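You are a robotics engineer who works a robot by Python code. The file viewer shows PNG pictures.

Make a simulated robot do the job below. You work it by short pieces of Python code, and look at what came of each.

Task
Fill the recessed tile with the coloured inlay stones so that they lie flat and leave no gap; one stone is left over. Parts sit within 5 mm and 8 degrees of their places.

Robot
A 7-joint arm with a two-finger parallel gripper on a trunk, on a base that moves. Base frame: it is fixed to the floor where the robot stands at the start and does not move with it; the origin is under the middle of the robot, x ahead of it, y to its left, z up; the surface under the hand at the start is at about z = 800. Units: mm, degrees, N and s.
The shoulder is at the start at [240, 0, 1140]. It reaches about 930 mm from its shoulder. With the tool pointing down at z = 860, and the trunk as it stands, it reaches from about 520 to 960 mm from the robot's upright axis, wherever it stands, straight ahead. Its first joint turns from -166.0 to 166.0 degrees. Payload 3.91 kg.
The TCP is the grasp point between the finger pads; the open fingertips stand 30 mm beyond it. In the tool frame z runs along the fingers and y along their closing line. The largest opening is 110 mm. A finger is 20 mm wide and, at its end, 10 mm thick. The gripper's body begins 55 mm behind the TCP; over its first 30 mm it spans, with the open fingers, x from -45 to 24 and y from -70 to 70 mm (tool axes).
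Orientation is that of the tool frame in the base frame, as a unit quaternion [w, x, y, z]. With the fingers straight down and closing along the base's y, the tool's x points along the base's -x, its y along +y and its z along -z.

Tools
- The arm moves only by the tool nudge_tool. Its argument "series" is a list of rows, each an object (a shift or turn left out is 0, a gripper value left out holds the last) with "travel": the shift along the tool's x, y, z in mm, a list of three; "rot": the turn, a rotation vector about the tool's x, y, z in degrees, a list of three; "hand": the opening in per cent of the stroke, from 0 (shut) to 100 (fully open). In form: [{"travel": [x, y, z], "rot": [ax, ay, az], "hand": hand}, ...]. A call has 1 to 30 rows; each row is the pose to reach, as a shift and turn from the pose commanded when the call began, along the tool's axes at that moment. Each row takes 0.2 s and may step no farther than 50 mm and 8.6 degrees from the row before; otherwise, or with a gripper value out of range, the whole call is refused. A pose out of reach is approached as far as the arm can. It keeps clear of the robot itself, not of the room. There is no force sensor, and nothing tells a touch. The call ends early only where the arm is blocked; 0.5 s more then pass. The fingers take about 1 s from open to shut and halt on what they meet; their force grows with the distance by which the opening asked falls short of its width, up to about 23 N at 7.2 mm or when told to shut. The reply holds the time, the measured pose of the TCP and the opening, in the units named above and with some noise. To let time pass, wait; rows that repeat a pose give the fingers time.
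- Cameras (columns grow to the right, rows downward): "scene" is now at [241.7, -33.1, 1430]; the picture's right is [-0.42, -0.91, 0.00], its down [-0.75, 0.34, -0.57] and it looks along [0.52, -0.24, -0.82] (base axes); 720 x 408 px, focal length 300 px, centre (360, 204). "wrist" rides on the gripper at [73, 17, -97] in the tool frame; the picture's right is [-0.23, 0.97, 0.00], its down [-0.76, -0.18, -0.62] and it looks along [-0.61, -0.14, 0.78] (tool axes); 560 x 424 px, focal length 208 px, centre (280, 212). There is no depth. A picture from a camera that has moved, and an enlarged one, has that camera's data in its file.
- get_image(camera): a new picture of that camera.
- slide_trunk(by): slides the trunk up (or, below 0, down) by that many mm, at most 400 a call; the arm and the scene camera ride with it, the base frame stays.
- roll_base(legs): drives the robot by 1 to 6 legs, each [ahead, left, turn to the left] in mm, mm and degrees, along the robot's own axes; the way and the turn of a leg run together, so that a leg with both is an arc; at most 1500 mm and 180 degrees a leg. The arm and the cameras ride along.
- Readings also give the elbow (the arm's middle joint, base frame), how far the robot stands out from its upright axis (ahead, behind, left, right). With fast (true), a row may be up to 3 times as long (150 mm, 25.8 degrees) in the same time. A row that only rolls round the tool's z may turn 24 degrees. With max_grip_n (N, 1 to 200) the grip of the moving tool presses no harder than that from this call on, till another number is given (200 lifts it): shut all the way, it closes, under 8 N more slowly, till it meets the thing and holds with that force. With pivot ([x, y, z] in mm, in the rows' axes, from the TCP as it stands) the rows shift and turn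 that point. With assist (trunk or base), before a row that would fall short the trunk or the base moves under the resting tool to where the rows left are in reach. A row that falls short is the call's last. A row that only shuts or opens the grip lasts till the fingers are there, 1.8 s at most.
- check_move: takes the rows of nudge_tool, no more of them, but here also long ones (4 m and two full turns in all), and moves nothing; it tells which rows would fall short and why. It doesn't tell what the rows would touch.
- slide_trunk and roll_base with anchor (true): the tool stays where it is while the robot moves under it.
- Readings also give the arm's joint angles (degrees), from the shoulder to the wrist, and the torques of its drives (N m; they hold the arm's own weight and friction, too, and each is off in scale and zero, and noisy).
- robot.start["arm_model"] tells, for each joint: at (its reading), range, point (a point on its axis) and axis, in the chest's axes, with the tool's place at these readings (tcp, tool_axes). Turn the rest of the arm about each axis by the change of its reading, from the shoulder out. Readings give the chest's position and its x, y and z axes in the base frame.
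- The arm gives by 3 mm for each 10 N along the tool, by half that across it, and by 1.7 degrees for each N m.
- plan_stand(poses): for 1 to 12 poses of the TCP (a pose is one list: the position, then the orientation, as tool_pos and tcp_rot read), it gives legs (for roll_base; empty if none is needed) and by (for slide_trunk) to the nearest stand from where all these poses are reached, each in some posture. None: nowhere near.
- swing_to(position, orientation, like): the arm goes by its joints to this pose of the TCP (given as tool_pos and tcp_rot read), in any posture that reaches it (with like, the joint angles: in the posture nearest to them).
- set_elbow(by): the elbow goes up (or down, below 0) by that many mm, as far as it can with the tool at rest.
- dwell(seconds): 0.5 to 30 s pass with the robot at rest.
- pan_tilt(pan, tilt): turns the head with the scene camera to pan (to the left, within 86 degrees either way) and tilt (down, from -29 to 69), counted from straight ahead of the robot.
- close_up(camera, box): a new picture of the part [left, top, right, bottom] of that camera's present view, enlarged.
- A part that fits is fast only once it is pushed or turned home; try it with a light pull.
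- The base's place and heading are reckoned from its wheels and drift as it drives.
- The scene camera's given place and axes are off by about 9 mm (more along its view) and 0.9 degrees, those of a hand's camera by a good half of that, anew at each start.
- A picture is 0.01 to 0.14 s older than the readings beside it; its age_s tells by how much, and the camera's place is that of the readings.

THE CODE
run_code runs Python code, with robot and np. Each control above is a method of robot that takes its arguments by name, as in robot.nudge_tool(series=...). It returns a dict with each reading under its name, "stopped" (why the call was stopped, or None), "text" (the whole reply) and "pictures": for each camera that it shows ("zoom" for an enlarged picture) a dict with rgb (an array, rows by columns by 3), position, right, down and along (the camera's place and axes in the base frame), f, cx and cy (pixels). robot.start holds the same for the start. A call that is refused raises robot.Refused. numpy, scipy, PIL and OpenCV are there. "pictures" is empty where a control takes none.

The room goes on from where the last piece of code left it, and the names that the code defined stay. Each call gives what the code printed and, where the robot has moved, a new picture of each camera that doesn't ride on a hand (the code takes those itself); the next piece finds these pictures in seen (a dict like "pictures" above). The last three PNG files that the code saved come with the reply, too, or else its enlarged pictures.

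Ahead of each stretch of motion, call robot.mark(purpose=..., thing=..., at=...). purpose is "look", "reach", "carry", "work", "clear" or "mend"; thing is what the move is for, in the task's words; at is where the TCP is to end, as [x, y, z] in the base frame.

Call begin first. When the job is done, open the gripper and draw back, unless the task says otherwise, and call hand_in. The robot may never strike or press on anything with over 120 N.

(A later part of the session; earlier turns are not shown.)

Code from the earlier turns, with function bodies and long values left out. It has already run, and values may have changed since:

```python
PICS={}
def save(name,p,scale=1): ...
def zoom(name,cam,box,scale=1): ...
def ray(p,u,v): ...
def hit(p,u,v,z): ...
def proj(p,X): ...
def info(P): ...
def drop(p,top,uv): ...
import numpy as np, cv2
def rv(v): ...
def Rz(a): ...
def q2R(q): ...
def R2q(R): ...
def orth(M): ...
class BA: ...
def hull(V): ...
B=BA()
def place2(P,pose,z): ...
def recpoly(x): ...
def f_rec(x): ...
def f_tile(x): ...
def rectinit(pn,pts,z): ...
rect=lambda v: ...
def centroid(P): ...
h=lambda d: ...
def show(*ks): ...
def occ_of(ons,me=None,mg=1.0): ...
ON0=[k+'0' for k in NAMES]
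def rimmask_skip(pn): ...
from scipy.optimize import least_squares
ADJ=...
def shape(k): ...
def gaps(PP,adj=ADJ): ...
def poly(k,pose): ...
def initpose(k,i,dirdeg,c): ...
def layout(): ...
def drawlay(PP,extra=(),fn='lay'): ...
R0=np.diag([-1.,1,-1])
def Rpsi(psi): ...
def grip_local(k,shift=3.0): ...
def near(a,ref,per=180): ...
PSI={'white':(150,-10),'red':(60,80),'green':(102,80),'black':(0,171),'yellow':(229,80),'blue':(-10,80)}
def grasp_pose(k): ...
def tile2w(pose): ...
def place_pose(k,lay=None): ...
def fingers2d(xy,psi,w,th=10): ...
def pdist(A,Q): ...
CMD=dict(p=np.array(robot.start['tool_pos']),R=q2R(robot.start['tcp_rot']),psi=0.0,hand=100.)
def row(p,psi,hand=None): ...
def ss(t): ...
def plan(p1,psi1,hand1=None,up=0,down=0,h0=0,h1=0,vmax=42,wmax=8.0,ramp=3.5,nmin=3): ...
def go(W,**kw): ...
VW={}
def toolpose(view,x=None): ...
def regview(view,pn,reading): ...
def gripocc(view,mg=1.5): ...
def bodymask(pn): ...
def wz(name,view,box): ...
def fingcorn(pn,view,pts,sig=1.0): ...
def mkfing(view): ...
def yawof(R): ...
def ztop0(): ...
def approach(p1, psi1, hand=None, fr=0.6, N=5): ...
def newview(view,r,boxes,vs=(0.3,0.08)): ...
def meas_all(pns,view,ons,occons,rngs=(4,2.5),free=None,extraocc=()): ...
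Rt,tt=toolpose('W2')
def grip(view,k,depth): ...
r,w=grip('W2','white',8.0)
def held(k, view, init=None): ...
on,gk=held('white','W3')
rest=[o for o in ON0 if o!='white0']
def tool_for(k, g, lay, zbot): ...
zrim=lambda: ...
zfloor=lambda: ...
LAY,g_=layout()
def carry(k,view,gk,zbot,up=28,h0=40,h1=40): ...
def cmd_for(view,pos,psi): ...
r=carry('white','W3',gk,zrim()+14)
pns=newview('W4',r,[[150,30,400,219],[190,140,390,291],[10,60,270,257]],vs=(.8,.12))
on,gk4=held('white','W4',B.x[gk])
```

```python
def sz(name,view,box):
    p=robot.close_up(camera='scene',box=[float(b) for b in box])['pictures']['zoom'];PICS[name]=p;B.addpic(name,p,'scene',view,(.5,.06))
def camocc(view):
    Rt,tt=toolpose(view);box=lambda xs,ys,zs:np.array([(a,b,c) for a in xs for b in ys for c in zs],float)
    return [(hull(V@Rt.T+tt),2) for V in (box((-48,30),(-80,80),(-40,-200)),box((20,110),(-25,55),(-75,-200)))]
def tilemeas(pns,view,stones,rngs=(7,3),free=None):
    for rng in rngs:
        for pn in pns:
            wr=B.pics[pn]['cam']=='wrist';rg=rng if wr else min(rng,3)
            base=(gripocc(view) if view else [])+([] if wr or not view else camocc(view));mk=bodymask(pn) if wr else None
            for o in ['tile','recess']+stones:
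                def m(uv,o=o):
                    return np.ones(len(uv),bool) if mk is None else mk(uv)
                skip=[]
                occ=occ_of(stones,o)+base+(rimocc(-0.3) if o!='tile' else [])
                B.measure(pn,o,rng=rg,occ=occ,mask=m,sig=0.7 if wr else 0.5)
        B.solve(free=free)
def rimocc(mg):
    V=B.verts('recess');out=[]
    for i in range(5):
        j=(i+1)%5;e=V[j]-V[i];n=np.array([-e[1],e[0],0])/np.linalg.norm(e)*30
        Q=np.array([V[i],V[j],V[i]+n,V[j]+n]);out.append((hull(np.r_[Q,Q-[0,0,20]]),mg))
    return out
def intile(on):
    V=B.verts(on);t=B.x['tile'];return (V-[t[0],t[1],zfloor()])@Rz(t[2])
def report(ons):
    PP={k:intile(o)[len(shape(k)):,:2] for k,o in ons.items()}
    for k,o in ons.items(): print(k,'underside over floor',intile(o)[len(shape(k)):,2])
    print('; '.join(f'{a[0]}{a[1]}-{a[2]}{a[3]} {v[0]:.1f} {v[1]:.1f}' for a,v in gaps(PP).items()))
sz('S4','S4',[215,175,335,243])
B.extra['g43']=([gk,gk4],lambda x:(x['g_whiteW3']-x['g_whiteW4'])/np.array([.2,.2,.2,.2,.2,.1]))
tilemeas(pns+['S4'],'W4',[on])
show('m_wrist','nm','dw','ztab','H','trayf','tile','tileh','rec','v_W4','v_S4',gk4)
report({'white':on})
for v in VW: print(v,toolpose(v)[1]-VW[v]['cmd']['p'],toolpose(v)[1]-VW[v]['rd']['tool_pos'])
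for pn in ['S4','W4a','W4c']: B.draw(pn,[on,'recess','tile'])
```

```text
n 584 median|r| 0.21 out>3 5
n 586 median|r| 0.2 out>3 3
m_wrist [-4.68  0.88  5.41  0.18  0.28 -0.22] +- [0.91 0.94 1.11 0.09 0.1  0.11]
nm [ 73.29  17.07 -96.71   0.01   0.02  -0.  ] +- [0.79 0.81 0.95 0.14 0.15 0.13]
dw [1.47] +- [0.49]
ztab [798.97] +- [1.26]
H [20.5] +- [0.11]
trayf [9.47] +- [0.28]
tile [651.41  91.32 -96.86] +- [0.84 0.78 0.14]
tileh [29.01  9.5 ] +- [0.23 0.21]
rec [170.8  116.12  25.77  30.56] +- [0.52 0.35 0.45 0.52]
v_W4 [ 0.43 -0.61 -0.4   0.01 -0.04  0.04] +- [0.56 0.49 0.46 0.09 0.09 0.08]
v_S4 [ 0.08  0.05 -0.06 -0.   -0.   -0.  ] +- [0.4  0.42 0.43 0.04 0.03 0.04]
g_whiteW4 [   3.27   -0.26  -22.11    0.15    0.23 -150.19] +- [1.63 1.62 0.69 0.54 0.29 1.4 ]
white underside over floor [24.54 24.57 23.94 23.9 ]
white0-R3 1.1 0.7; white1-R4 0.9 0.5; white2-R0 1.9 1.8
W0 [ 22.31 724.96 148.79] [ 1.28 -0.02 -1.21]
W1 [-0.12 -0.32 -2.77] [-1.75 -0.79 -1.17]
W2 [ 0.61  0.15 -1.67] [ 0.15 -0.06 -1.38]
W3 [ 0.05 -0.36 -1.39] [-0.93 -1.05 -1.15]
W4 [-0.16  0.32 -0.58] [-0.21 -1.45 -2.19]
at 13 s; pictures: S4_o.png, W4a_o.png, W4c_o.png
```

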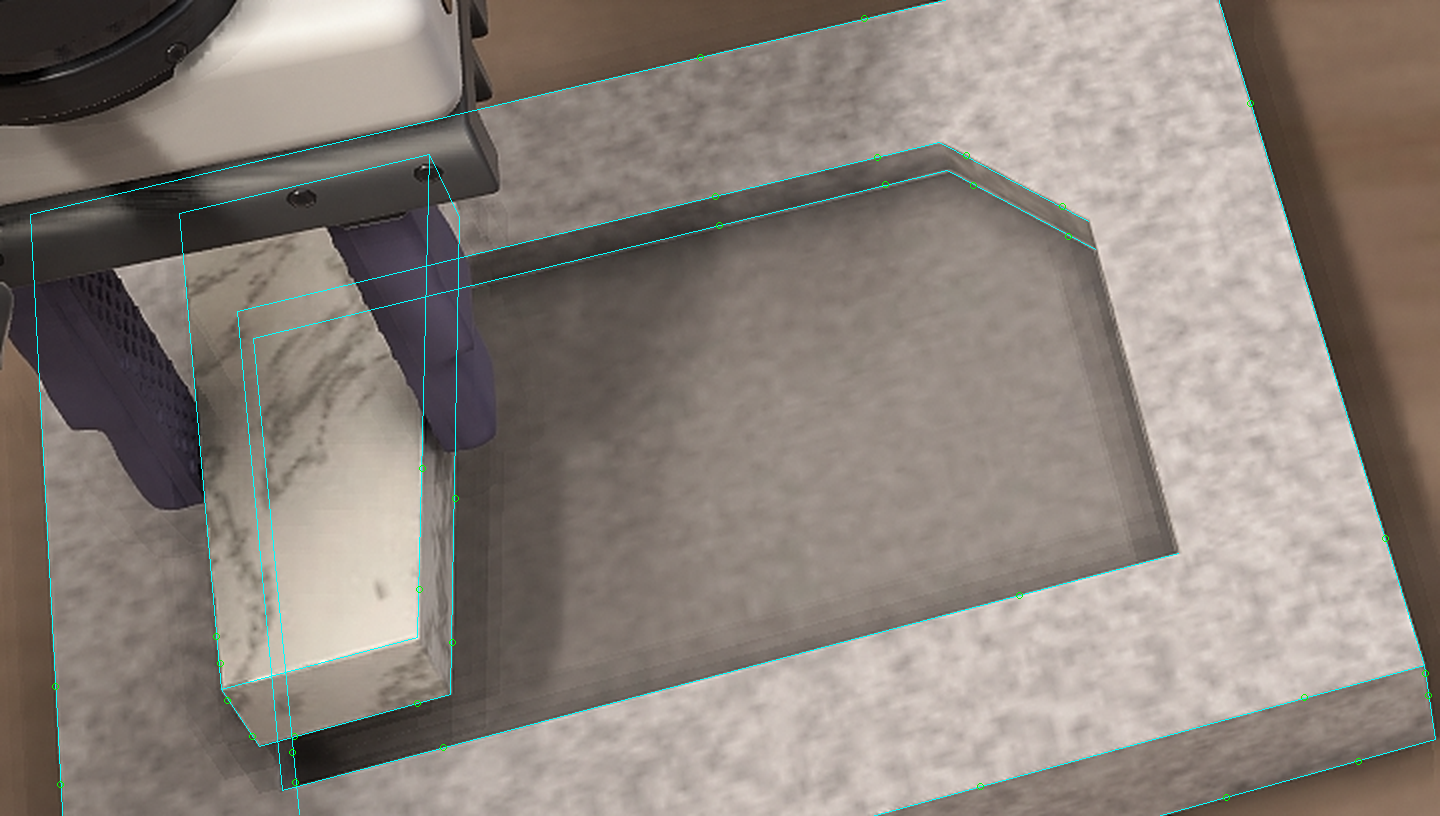

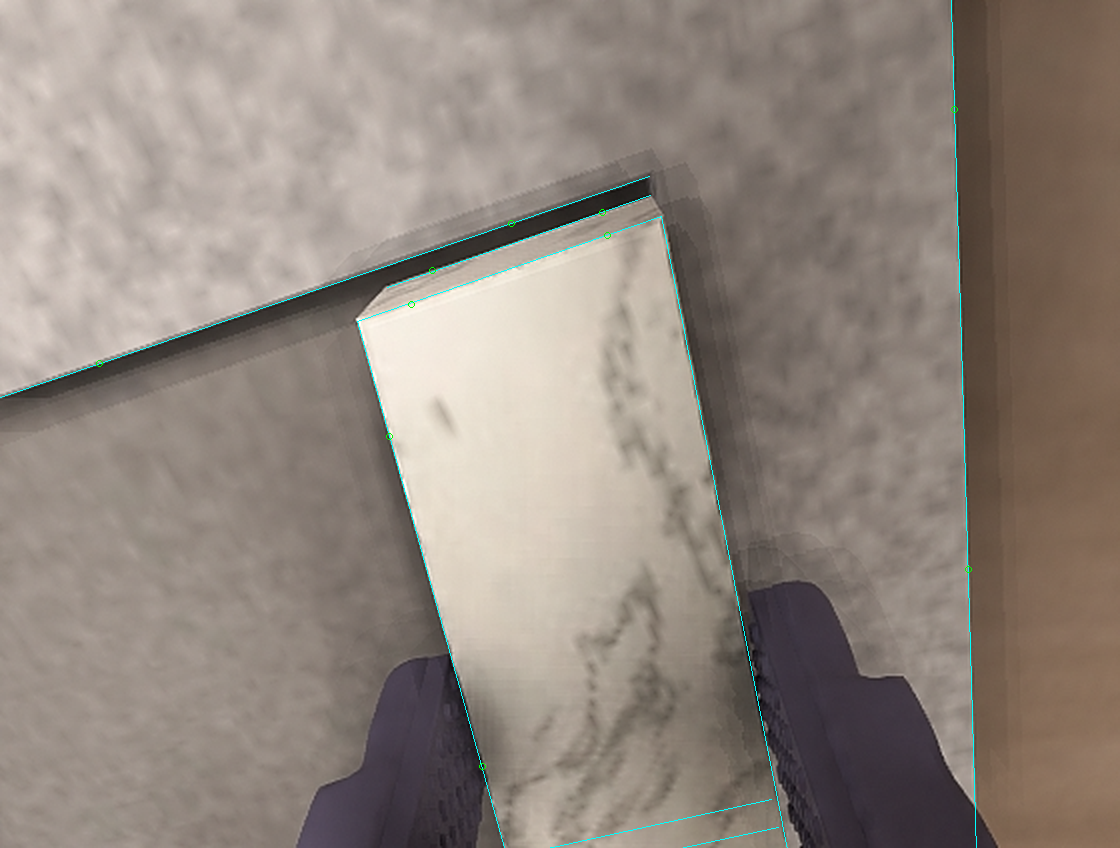

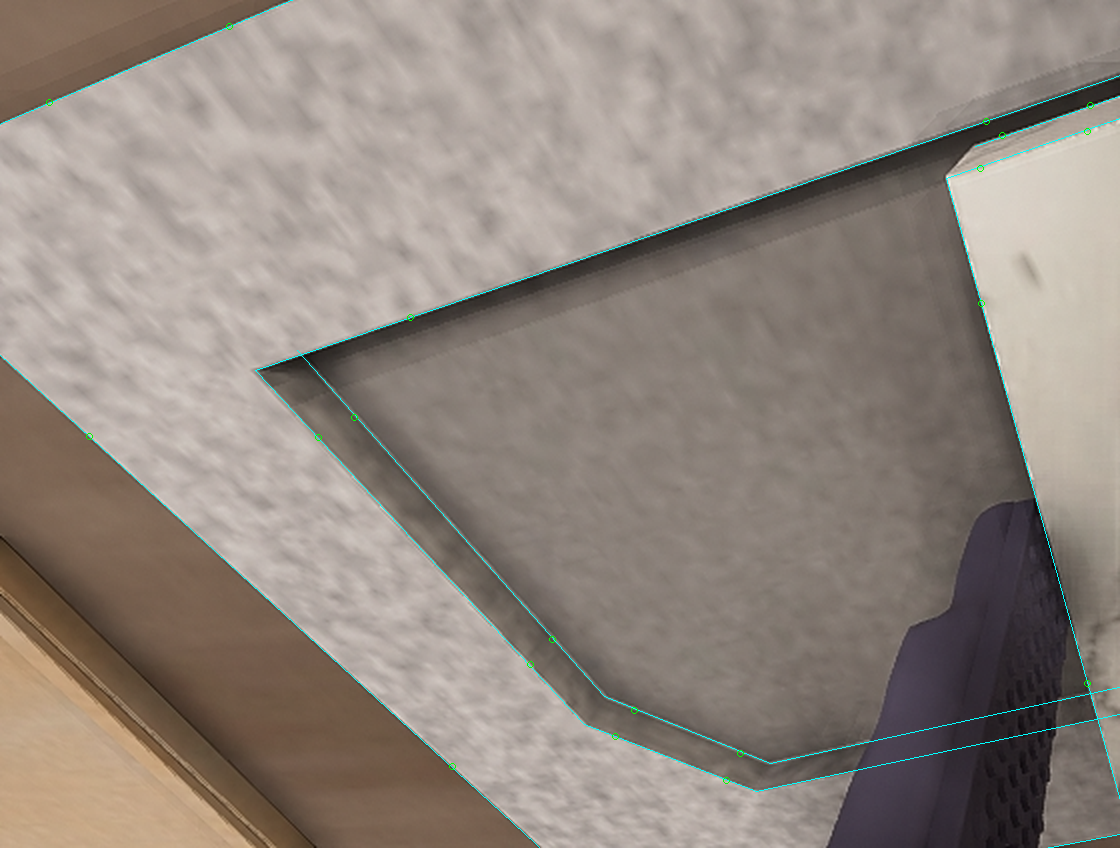

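```python
OFF=np.array([0.1,0.0,-1.3])
def lower(k,view,gk,lay,zbot,mix=0.5,N=4,fr=0.5):
    pos,psi=tool_for(k,B.x[gk],lay,zbot);Rt,tt=toolpose(view);off=mix*(tt-VW[view]['cmd']['p'])+(1-mix)*OFF
    e=(yawof(Rt)-CMD['psi']+180)%360-180
    pc=pos-off;psc=near(psi-mix*e,CMD['psi'],360);print('shift',pc-CMD['p'],round(psc-CMD['psi'],2))
    return approach(pc,psc,N=N,fr=fr)
LAY,g_=layout();print(g_)
TW=LAY['white']+[-0.3,0,0]
r=go(lower('white','W4',gk4,TW,zrim()+2))
def look_place(k,view,r,gprev,placed,boxes=([150,30,400,219],[190,140,390,291],[10,60,270,257]),tie=(.2,.2,.2,.2,.2,.1),scene=True,rngs=(7,3)):
    pns=newview(view,r,list(boxes),vs=(.8,.12));on,gk=held(k,view,B.x[gprev])
    B.extra['t'+gk]=([gprev,gk],lambda x,a=gprev,b=gk:(x[a]-x[b])/np.array(tie))
    if scene: sz('S'+view,'S'+view,[215,175,335,243]);pns=pns+['S'+view]
    tilemeas(pns,view,[on]+list(placed.values()),rngs=rngs)
    show('v_'+view,gk);print('tool-cmd',toolpose(view)[1]-CMD['p'],'tips over rim',toolpose(view)[1][2]-B.x['fing'][1]-zrim())
    report({**placed,k:on});return pns,on,gk
pns,on,gk5=look_place('white','W5',r,gk4,{})
for pn in ['SW5','W5a']: B.draw(pn,[on,'recess','tile'])
```

```text
[1.36 1.49]
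shift [  0.19  -0.48 -12.36] -0.15
t 14.3 cmd [706.23  62.55 873.53] -10.28 | err [1.57 0.25 1.07] [-0.1   0.12 -0.17] w 42.5 
  q [-60.0, 97.8, 105.0, 108.8, 87.1, 73.4, 143.0] chest [141.2, -0.2, 1141.1] base [-0.3, 1.7, 0.2]
W5 cam in tool(reading) [ 72.54  15.64 -95.1 ] [ 0.06 -0.1  -0.04]
n 662 median|r| 0.2 out>3 3
n 660 median|r| 0.19 out>3 3
v_W5 [-0.73  0.36  0.02  0.06  0.05  0.02] +- [0.49 0.45 0.43 0.09 0.1  0.08]
g_whiteW5 [   3.29   -0.27  -22.07    0.07    0.17 -150.2 ] +- [1.43 1.43 0.63 0.42 0.26 1.27]
tool-cmd [ 1.25 -0.83 -0.43] tips over rim 15.230330751504539
white underside over floor [12.37 12.34 11.88 11.92]
white0-R3 2.6 2.5; white1-R4 1.8 2.4; white2-R0 0.1 0.3
at 14 s; pictures: scene, SW5_o.png, W5a_o.png
```

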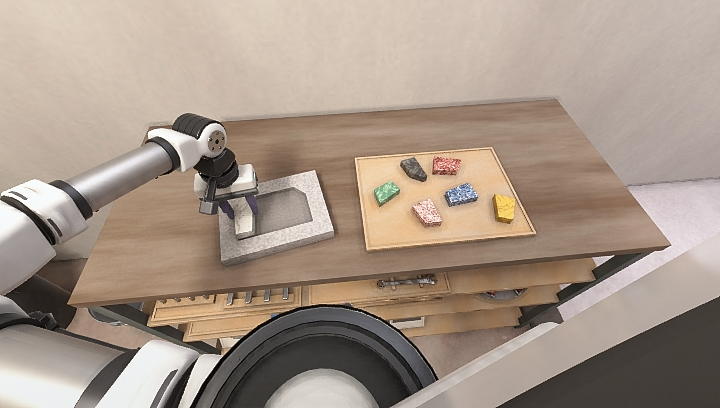

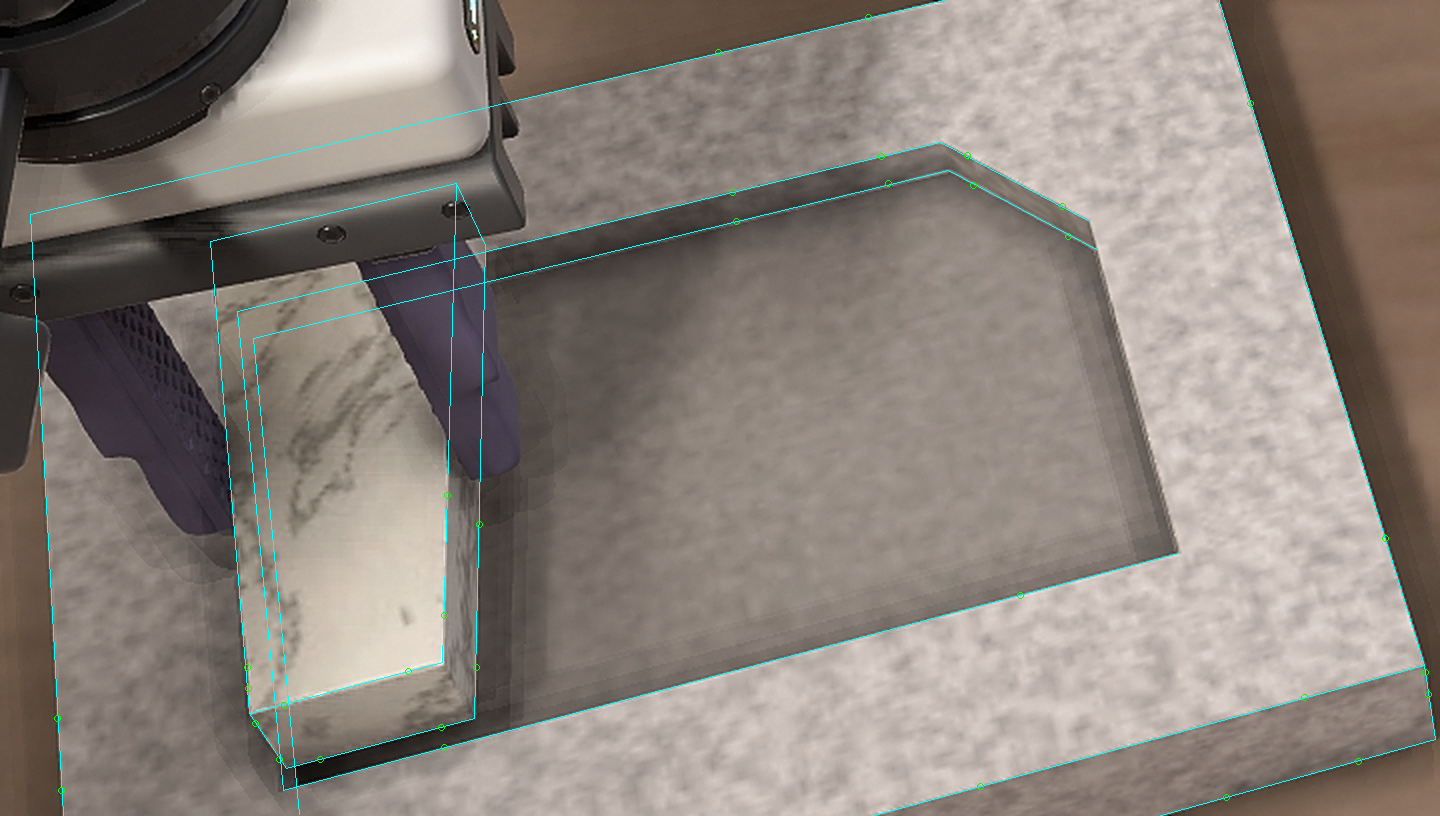

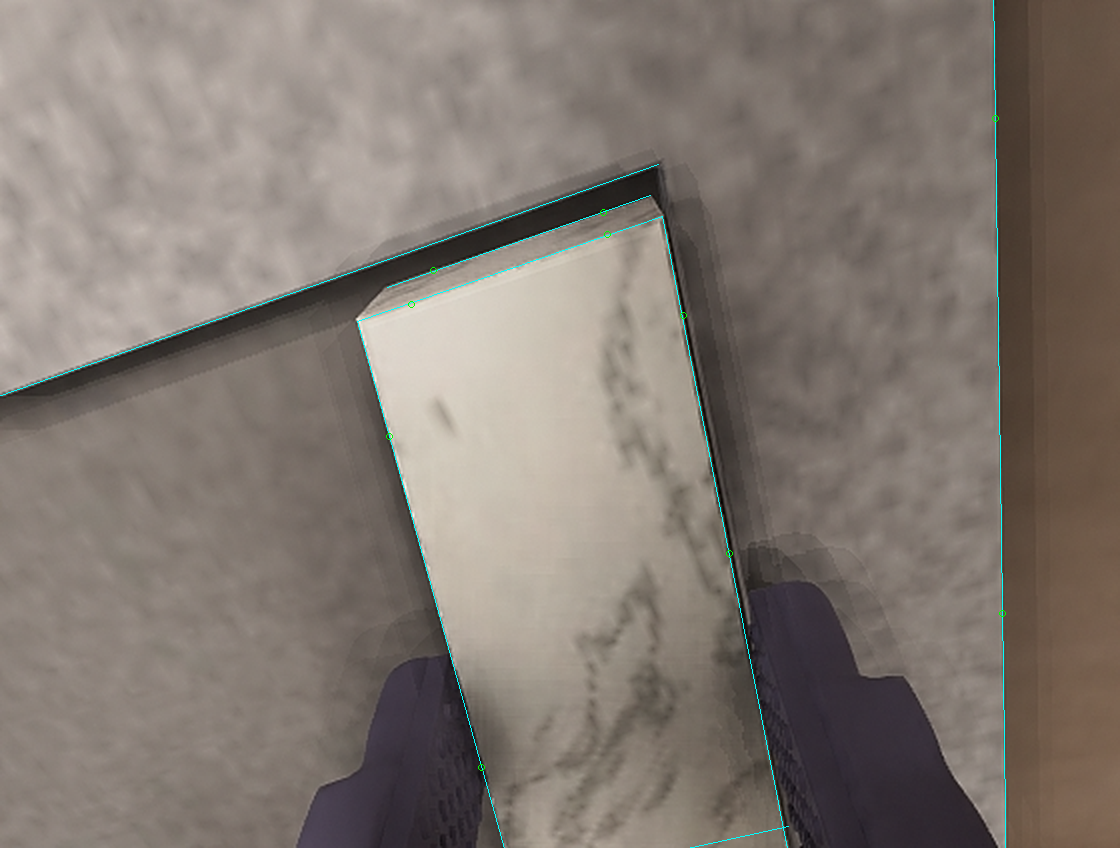

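```python
def seat(k,view,gk,lay_in,lay_end,zbot,hs=(0.06,0.22,0.5,0.82,1.0),ls=(0,0,0.3,0.8,1.0)):
    Rt,tt=toolpose(view);off=tt-VW[view]['cmd']['p'];e=(yawof(Rt)-CMD['psi']+180)%360-180
    p1,s1=tool_for(k,B.x[gk],lay_in,zbot);p2,s2=tool_for(k,B.x[gk],lay_end,zbot);p1=p1-off;p2=p2-off
    s1=near(s1-e,CMD['psi'],360);s2=near(s2-e,CMD['psi'],360);z0=CMD['p'][2]
    print('in',p1-CMD['p'],round(s1-CMD['psi'],2),'end',p2-CMD['p'])
    return [(np.r_[p1[:2]+(p2-p1)[:2]*l,z0+(p2[2]-z0)*h_],s1+(s2-s1)*l,CMD['hand']) for h_,l in zip(hs,ls)]
LAY,g_=layout()
W=seat('white','W5',gk5,LAY['white']+[0,0.1,0],LAY['white']+[-0.7,0,0],zfloor()+0.2)
r=go(W)
pns,on,gk6=look_place('white','W6',r,gk5,{},tie=(.5,.5,.5,.5,.5,.3))
for pn in ['SW6','W6a']: B.draw(pn,[on,'recess','tile'])
```

```text
in [ -1.06   0.67 -11.92] 0.23 end [ -1.08   1.38 -11.92]
t 15.6 cmd [705.16  63.93 861.62] -10.04 | err [1.34 0.67 0.88] [0.01 0.11 0.06] w 42.5 
  q [-60.0, 97.0, 106.1, 108.7, 88.3, 72.6, 142.5] chest [140.7, -0.3, 1141.3] base [-0.3, 1.7, 0.2]
W6 cam in tool(reading) [ 72.85  16.44 -97.06] [ 0.06  0.01 -0.12]
n 734 median|r| 0.2 out>3 3
n 728 median|r| 0.19 out>3 3
v_W6 [-0.75 -0.37 -0.7   0.02  0.02 -0.01] +- [0.46 0.43 0.41 0.09 0.1  0.09]
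g_whiteW6 [   3.19   -0.27  -22.07    0.14   -0.07 -150.2 ] +- [1.29 1.29 0.61 0.48 0.3  1.17]
tool-cmd [ 0.65 -0.47  0.53] tips over rim 4.101814687425303
white underside over floor [1.05 1.1  0.97 0.91]
white0-R3 0.6 0.2; white1-R4 0.6 0.2; white2-R0 2.3 2.1
at 16 s; pictures: scene, SW6_o.png, W6a_o.png
```

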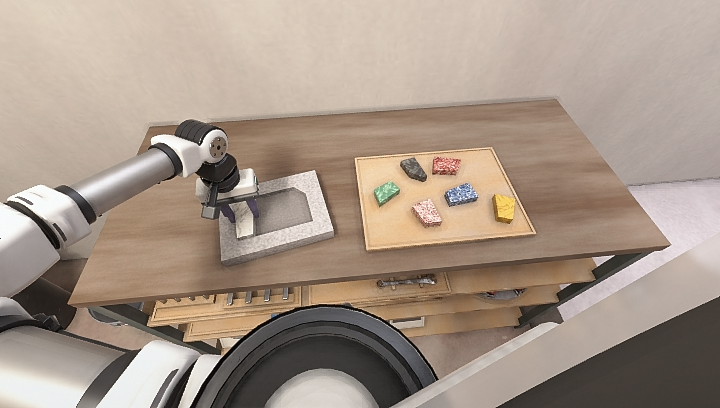

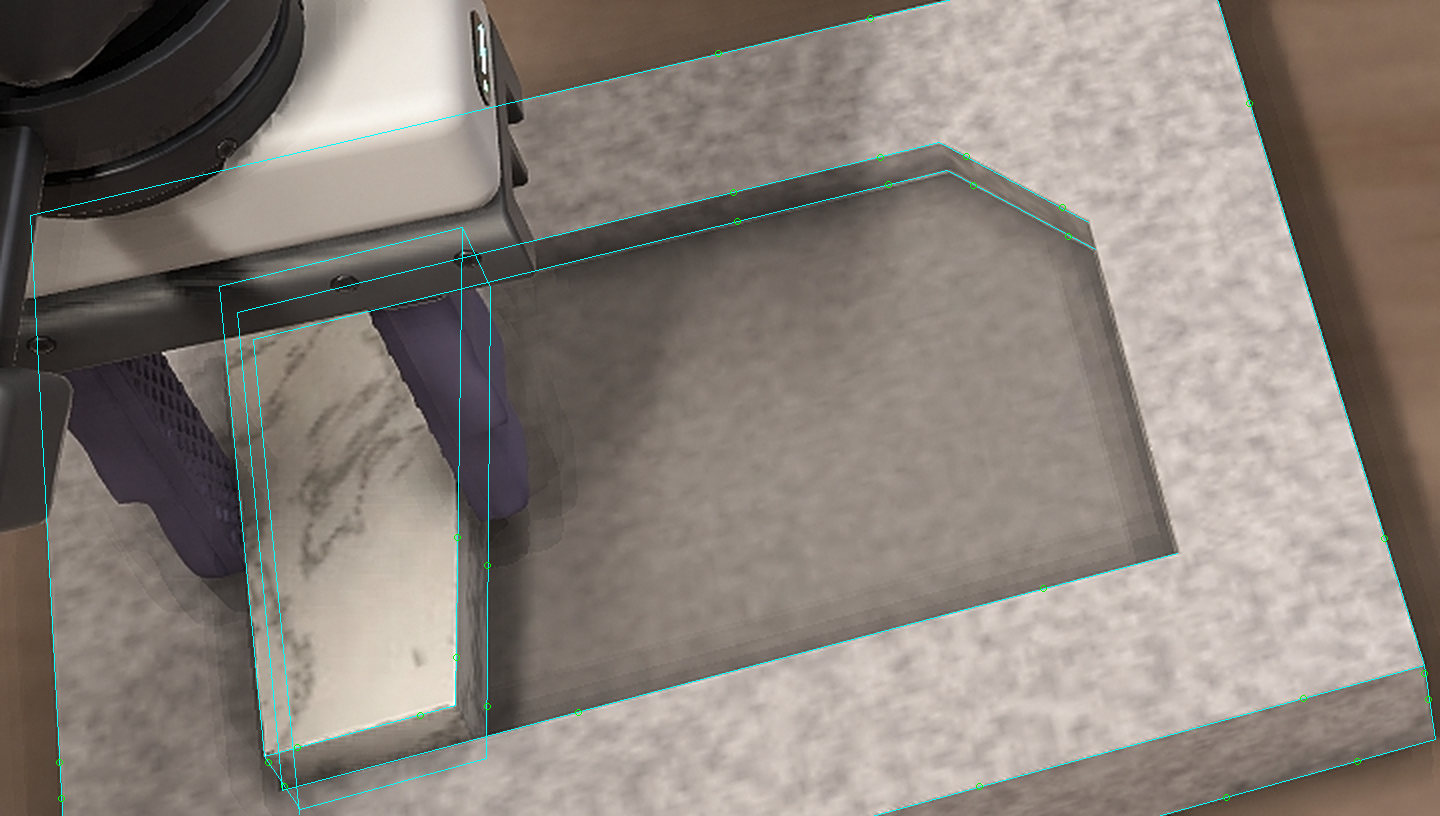

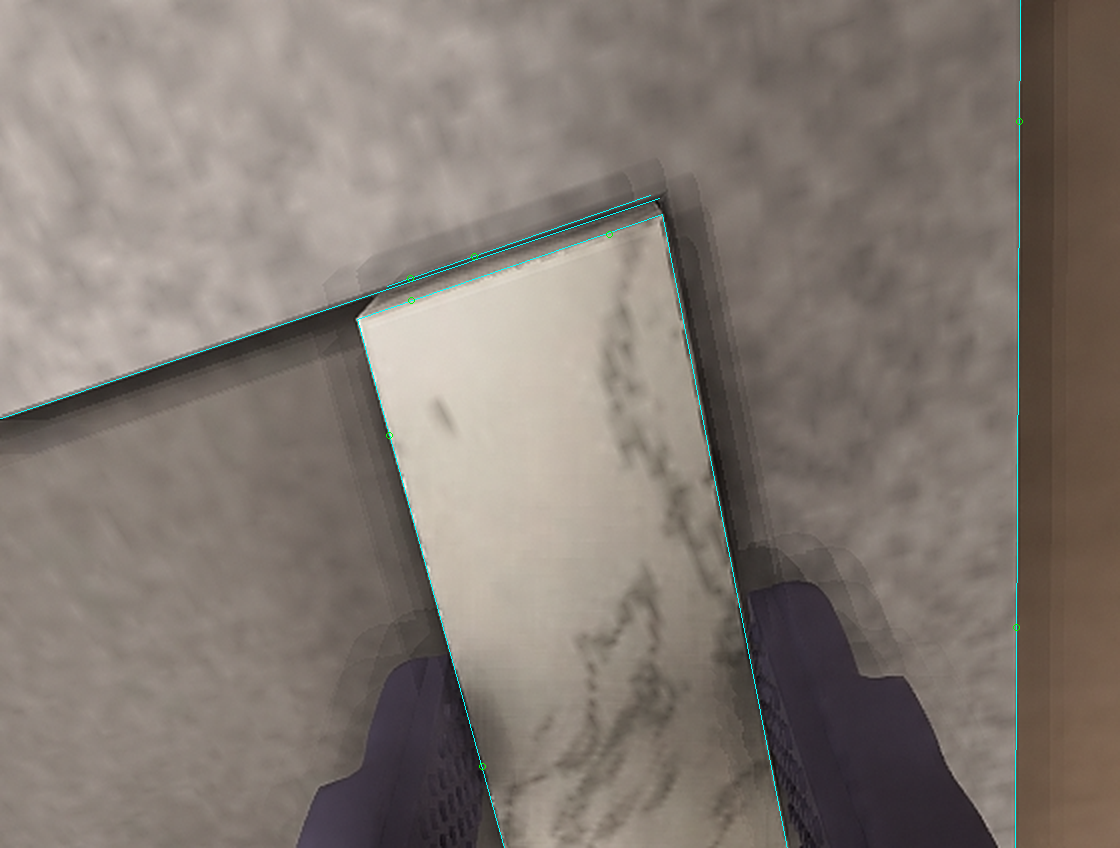

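```python
PL={}
def setplaced(k,on):
    V=intile(on);n=len(shape(k));P=shape(k);Q=V[n:,:2];c=Q.mean(0);pc=P.mean(0)
    a=np.degrees(np.arctan2(np.sum((P-pc)[:,0]*(Q-c)[:,1]-(P-pc)[:,1]*(Q-c)[:,0]),np.sum((P-pc)*(Q-c))))
    o=c-Rz(a)[:2,:2]@pc;return newplaced(k,[o[0],o[1],a])
EP={}
def newplaced(k,pose):
    EP[k]=EP.get(k,0)+1;key=f'q_{k}{EP[k]}';B.add(key,pose,[1.5,1.5,1.5])
    def f(x):
        P=place2(x['sh_'+k].reshape(-1,2),x[key],0)[:,:2];z=x['ztab'][0]+x['tileh'][0]-x['tileh'][1]
        return np.r_[place2(P,x['tile'],z+x['H'][0]),place2(P,x['tile'],z)]
    on=f'{k}P{EP[k]}';B.obj[on]=dict(fn=f,keys=[key,'sh_'+k,'tile','ztab','tileh','H'],pose=key);PL[k]=on;return on
def release(k,wopen,dz=0.0,rise=26):
    p=CMD['p'].copy();ps=CMD['psi'];hd=wopen/1.1;Z=np.array([0,0,1.])
    robot.mark(purpose='clear',thing=k+' inlay stone',at=[float(v) for v in p+Z*rise])
    return go([(p-Z*dz,ps,hd)]+[(p+Z*rise*t,ps,hd) for t in (0.15,0.55,1.0)])
setplaced('white',on)
r=release('white',64)
pns=newview('W7',r,[[150,30,400,219],[190,140,390,291],[10,60,270,257]],vs=(.8,.12));sz('S7','S7',[215,175,335,243])
tilemeas(pns+['S7'],'W7',list(PL.values()));report(PL);show('H','tileh','trayf')
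TRAY=[o for o in ON0 if o!='white0']
def reach(k,hz=36,extra=20):
    xy,psi,w=grasp_pose(k);z=ztop0()+B.x['fing'][1]+hz
    W=plan(np.array([*xy,z])-OFF,psi,(w+extra)/1.1,h0=45,h1=45,down=8)
    c=robot.check_move(series=[row(*x) for x in W])['text'];print(len(W),c);assert 'every row' in c
    robot.mark(purpose='reach',thing=k+' inlay stone',at=[float(xy[0]),float(xy[1]),float(z-hz-8)])
    return go(W)
B.draw('W7a',[PL['white'],'recess'])
assert max(abs(B.x[B.obj[PL['white']]['pose']]-LAY['white']))<2.5
r=reach('red')
pns=newview('W8',r,[[190,110,390,261],[30,60,270,242],[280,60,520,242]],vs=(.8,.12))
sz('S8','S8',[212,170,342,262])
meas_all(pns,'W8',TRAY,TRAY,rngs=(8,3));show('v_W8');print(toolpose('W8')[1]-CMD['p'])
B.draw('W8a',TRAY);B.draw('S8',[PL['white'],'recess'])
```

```text
t 17.3 cmd [705.16  63.93 887.62] -10.04 | err [-0.06  1.07  0.88] [0.12 0.1  0.06] w 64.3 
  q [-60.8, 99.0, 103.8, 109.6, 85.9, 74.2, 142.8] chest [140.9, -0.2, 1141.1] base [-0.3, 1.7, 0.2]
W7 cam in tool(reading) [ 72.85  16.02 -94.11] [ 0.13 -0.01 -0.08]
n 802 median|r| 0.19 out>3 3
n 802 median|r| 0.19 out>3 3
white underside over floor [0. 0. 0. 0.]
white0-R3 1.0 0.6; white1-R4 0.5 -0.1; white2-R0 1.9 1.5
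H [20.52] +- [0.11]
tileh [29.03  9.37] +- [0.19 0.13]
trayf [9.43] +- [0.26]
17 every row is in reach
t 21.2 cmd [ 652.   -466.41  896.28] 59.75 | err [ 0.7   0.01 -0.38] [ 0.2   0.11 -0.  ] w 64.3 
  q [13.8, 96.0, 104.7, 71.8, 79.5, 78.1, 36.5] chest [140.9, -0.3, 1141.2] base [-0.3, 1.7, 0.2]
W8 cam in tool(reading) [ 74.09  17.32 -95.89] [0.08 0.02 0.07]
n 876 median|r| 0.22 out>3 9
n 872 median|r| 0.2 out>3 4
v_W8 [ 0.2   0.31  0.43 -0.05 -0.02  0.05] +- [0.64 0.64 0.43 0.1  0.09 0.08]
[ 0.14 -0.33 -0.79]
at 21 s; pictures: scene, W7a_o.png, W8a_o.png, S8_o.png
```

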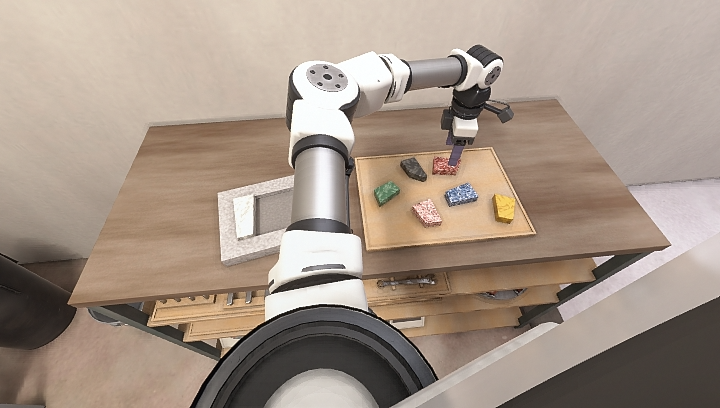

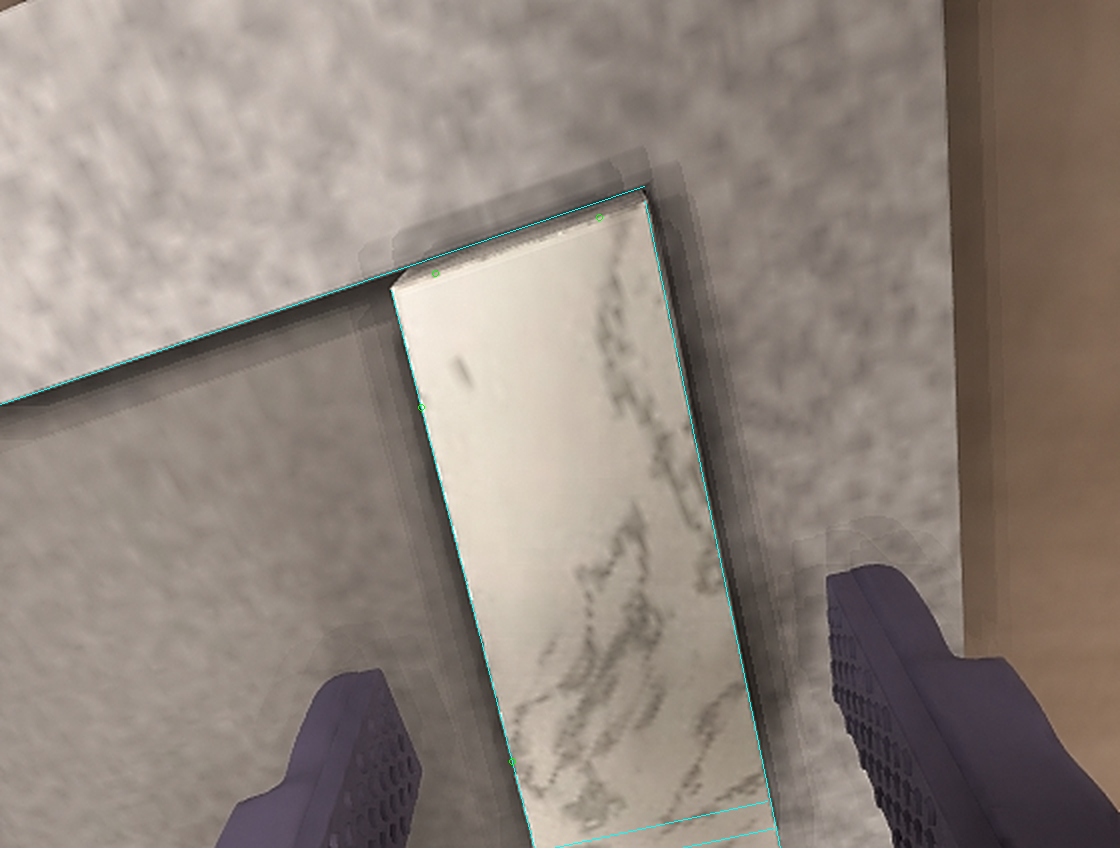

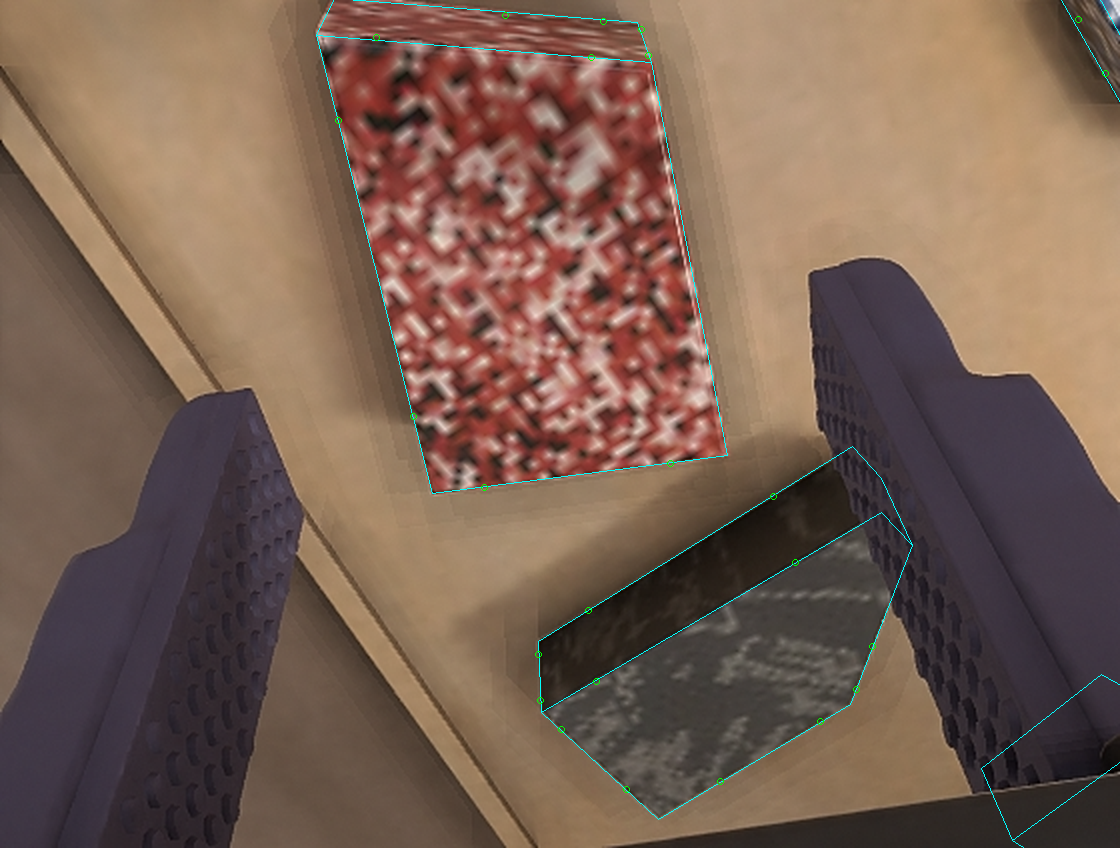

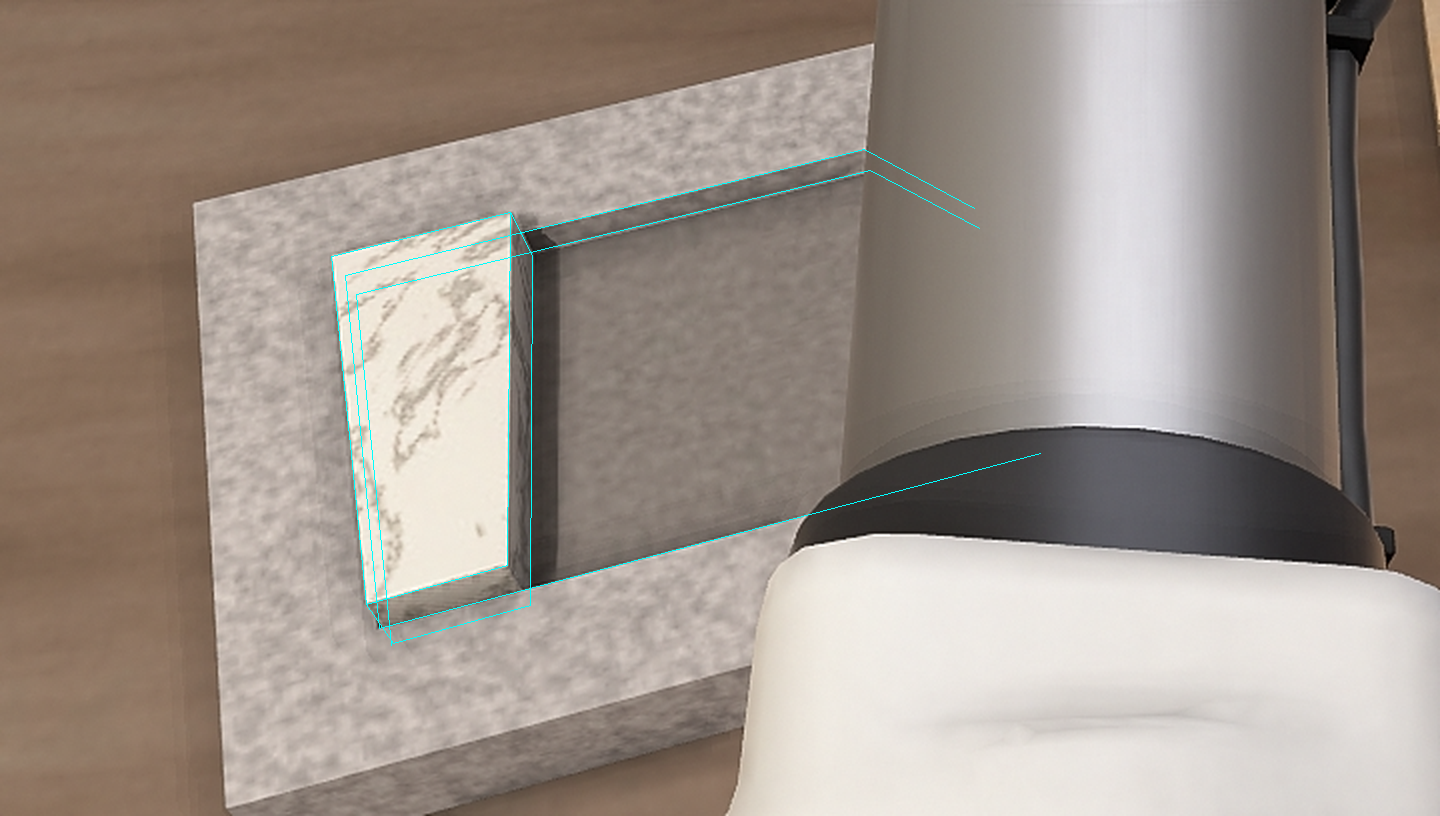

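```python
def pick(k,view,depth,mix=0.5):
    xy,psi,w=grasp_pose(k);Rt,tt=toolpose(view);off=mix*(tt-VW[view]['cmd']['p'])+(1-mix)*np.array([0.3,0,-1.3])
    pc=np.array([*xy,ztop0()-depth+B.x['fing'][1]])-off;print('shift',pc-CMD['p'],psi-CMD['psi'])
    W=approach(pc,psi,N=5);W+=[(pc,psi,0.)]
    r=go(W);print('expected width',round(w+1.1,1));return r
def look_grip(k,view,r):
    global TRAY
    TRAY=[o for o in TRAY if o!=k+'0']
    pns=newview(view,r,[[180,90,400,257],[20,80,260,262],[280,60,520,242]],vs=(.8,.12))
    on,gk=held(k,view);meas_all(pns,view,TRAY+[on],TRAY+[on],rngs=(9,3));show(gk,'v_'+view);print('depth',B.x[gk][2]+B.x['fing'][1],'tool-cmd',toolpose(view)[1]-CMD['p'])
    return pns,on,gk
r=pick('red','W8',8.0)
pns,on,gk=look_grip('red','W9',r);B.draw('W9a',[on])
assert abs(r['width']-grasp_pose('red')[2]-1)<2.5 and B.x[gk][2]+30>5.5
```

```text
shift [ -0.44  -0.1  -44.39] -0.13691817813324292
t 23.8 cmd [ 651.56 -466.51  851.89] 59.61 | err [1.14 1.31 0.01] [ 0.04  0.16 -0.12] w 45.4 
  q [14.5, 92.5, 106.9, 70.8, 81.8, 75.0, 36.6] chest [140.9, -0.2, 1141.2] base [-0.3, 1.7, 0.2]
expected width 45.8
W9 cam in tool(reading) [ 74.58  17.18 -96.9 ] [ 0.07 -0.02 -0.18]
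n 930 median|r| 0.22 out>3 12
n 914 median|r| 0.2 out>3 4
g_redW9 [  2.47  -0.82 -22.91  -0.08  -0.74 -59.67] +- [1.94 1.93 0.86 1.03 0.7  1.84]
v_W9 [ 0.02 -0.2  -0.47 -0.02 -0.03  0.04] +- [0.56 0.57 0.52 0.1  0.1  0.1 ]
depth 7.059077306919473 tool-cmd [ 0.16  0.23 -0.19]
at 24 s; pictures: scene, W9a_o.png
```

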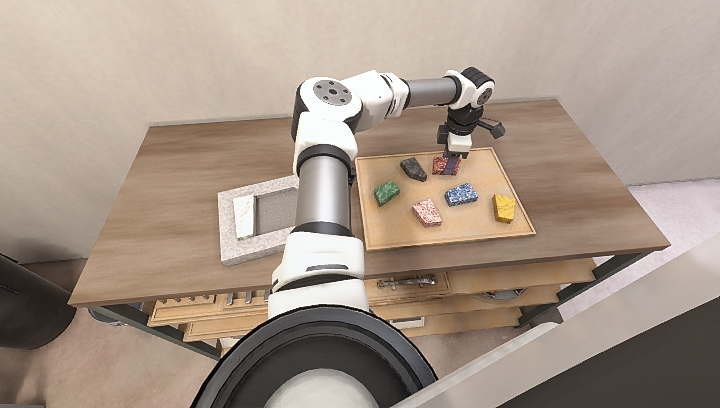

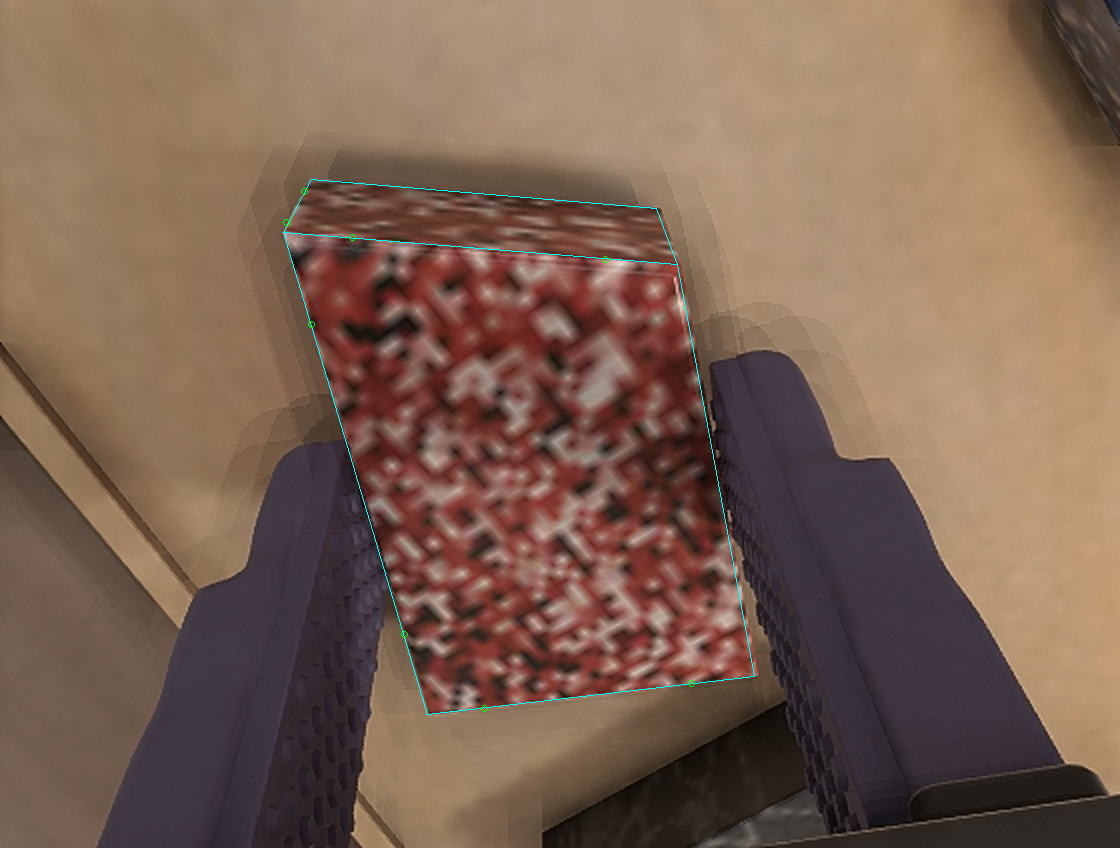

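```python
def placed_polys(): return {k:poly(k,B.x[B.obj[o]['pose']]) for k,o in PL.items()}
def target(k,gap,only=None):
    PP=placed_polys();adj=[a for a in ADJ if k in (a[0],a[2]) and (only is None or only(a))]
    def r(v):
        G=gaps({**PP,k:poly(k,v)},adj);return np.concatenate([g-(gap(a) if callable(gap) else gap) for a,g in G.items()])
    return least_squares(r,LAY[k]).x
def carry(k,view,gk,lay,zbot,up=26,h0=35,h1=35):
    pos,psi=tool_for(k,B.x[gk],lay,zbot);pc=pos-np.array([0.2,0,-0.6])
    W=plan(pc,psi,None,up=up,down=10,h0=h0,h1=h1)
    c=robot.check_move(series=[row(*x) for x in W])['text'];print(len(W),c,pc,psi)
    assert 'every row' in c
    robot.mark(purpose='carry',thing=k+' inlay stone',at=[float(pc[0]),float(pc[1]),float(pc[2]-(zbot-zfloor()))])
    return go(W)
ztopP=lambda:zfloor()+B.x['H'][0]
LAY,g_=layout();print(g_,target('red',2.5),LAY['red'])
r=carry('red','W9',gk,target('red',2.5),ztopP()+5)
BX=([180,90,400,257],[100,0,420,242],[20,100,260,282],[300,60,540,242])
pns,on,gk=look_place('red','W10',r,gk,PL,boxes=BX,tie=(.3,.3,.3,.5,.5,.2))
for pn in ['SW10','W10a','W10b']: B.draw(pn,[on,'recess','tile']+list(PL.values()))
```

```text
[1.46 1.33] [ 73.56  25.49 117.43] [ 73.2   24.38 117.11]
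17 every row is in reach [666.78  12.85 888.29] 80.1931449326419
t 27.7 cmd [666.78  12.85 888.29] 80.19 | err [ 1.22 -0.05  1.21] [-0.09 -0.07 -0.17] w 45.4 
  q [-57.4, 106.3, 106.9, 118.2, 82.8, 67.7, 43.0] chest [140.8, 0.5, 1136.5] base [-0.3, 1.7, 0.2]
W10 cam in tool(reading) [ 73.2   15.83 -95.93] [-0.09  0.06 -0.06]
n 1024 median|r| 0.19 out>3 4
n 1020 median|r| 0.19 out>3 4
v_W10 [-0.63  0.43 -0.14  0.    0.04 -0.03] +- [0.54 0.52 0.32 0.09 0.1  0.08]
g_redW10 [  2.39  -0.64 -22.42  -0.39  -0.17 -59.71] +- [1.63 1.62 0.58 0.57 0.37 1.56]
tool-cmd [1.24 0.37 0.19] tips over rim 30.493656842676046
white underside over floor [0. 0. 0. 0.]
red underside over floor [27.05 26.96 26.74 26.78]
white0-R3 1.1 0.7; white1-R4 0.4 -0.1; white2-R0 1.7 1.4; red3-white3 2.3 2.6; red2-R3 2.7 3.0
at 28 s; pictures: scene, SW10_o.png, W10a_o.png, W10b_o.png
```

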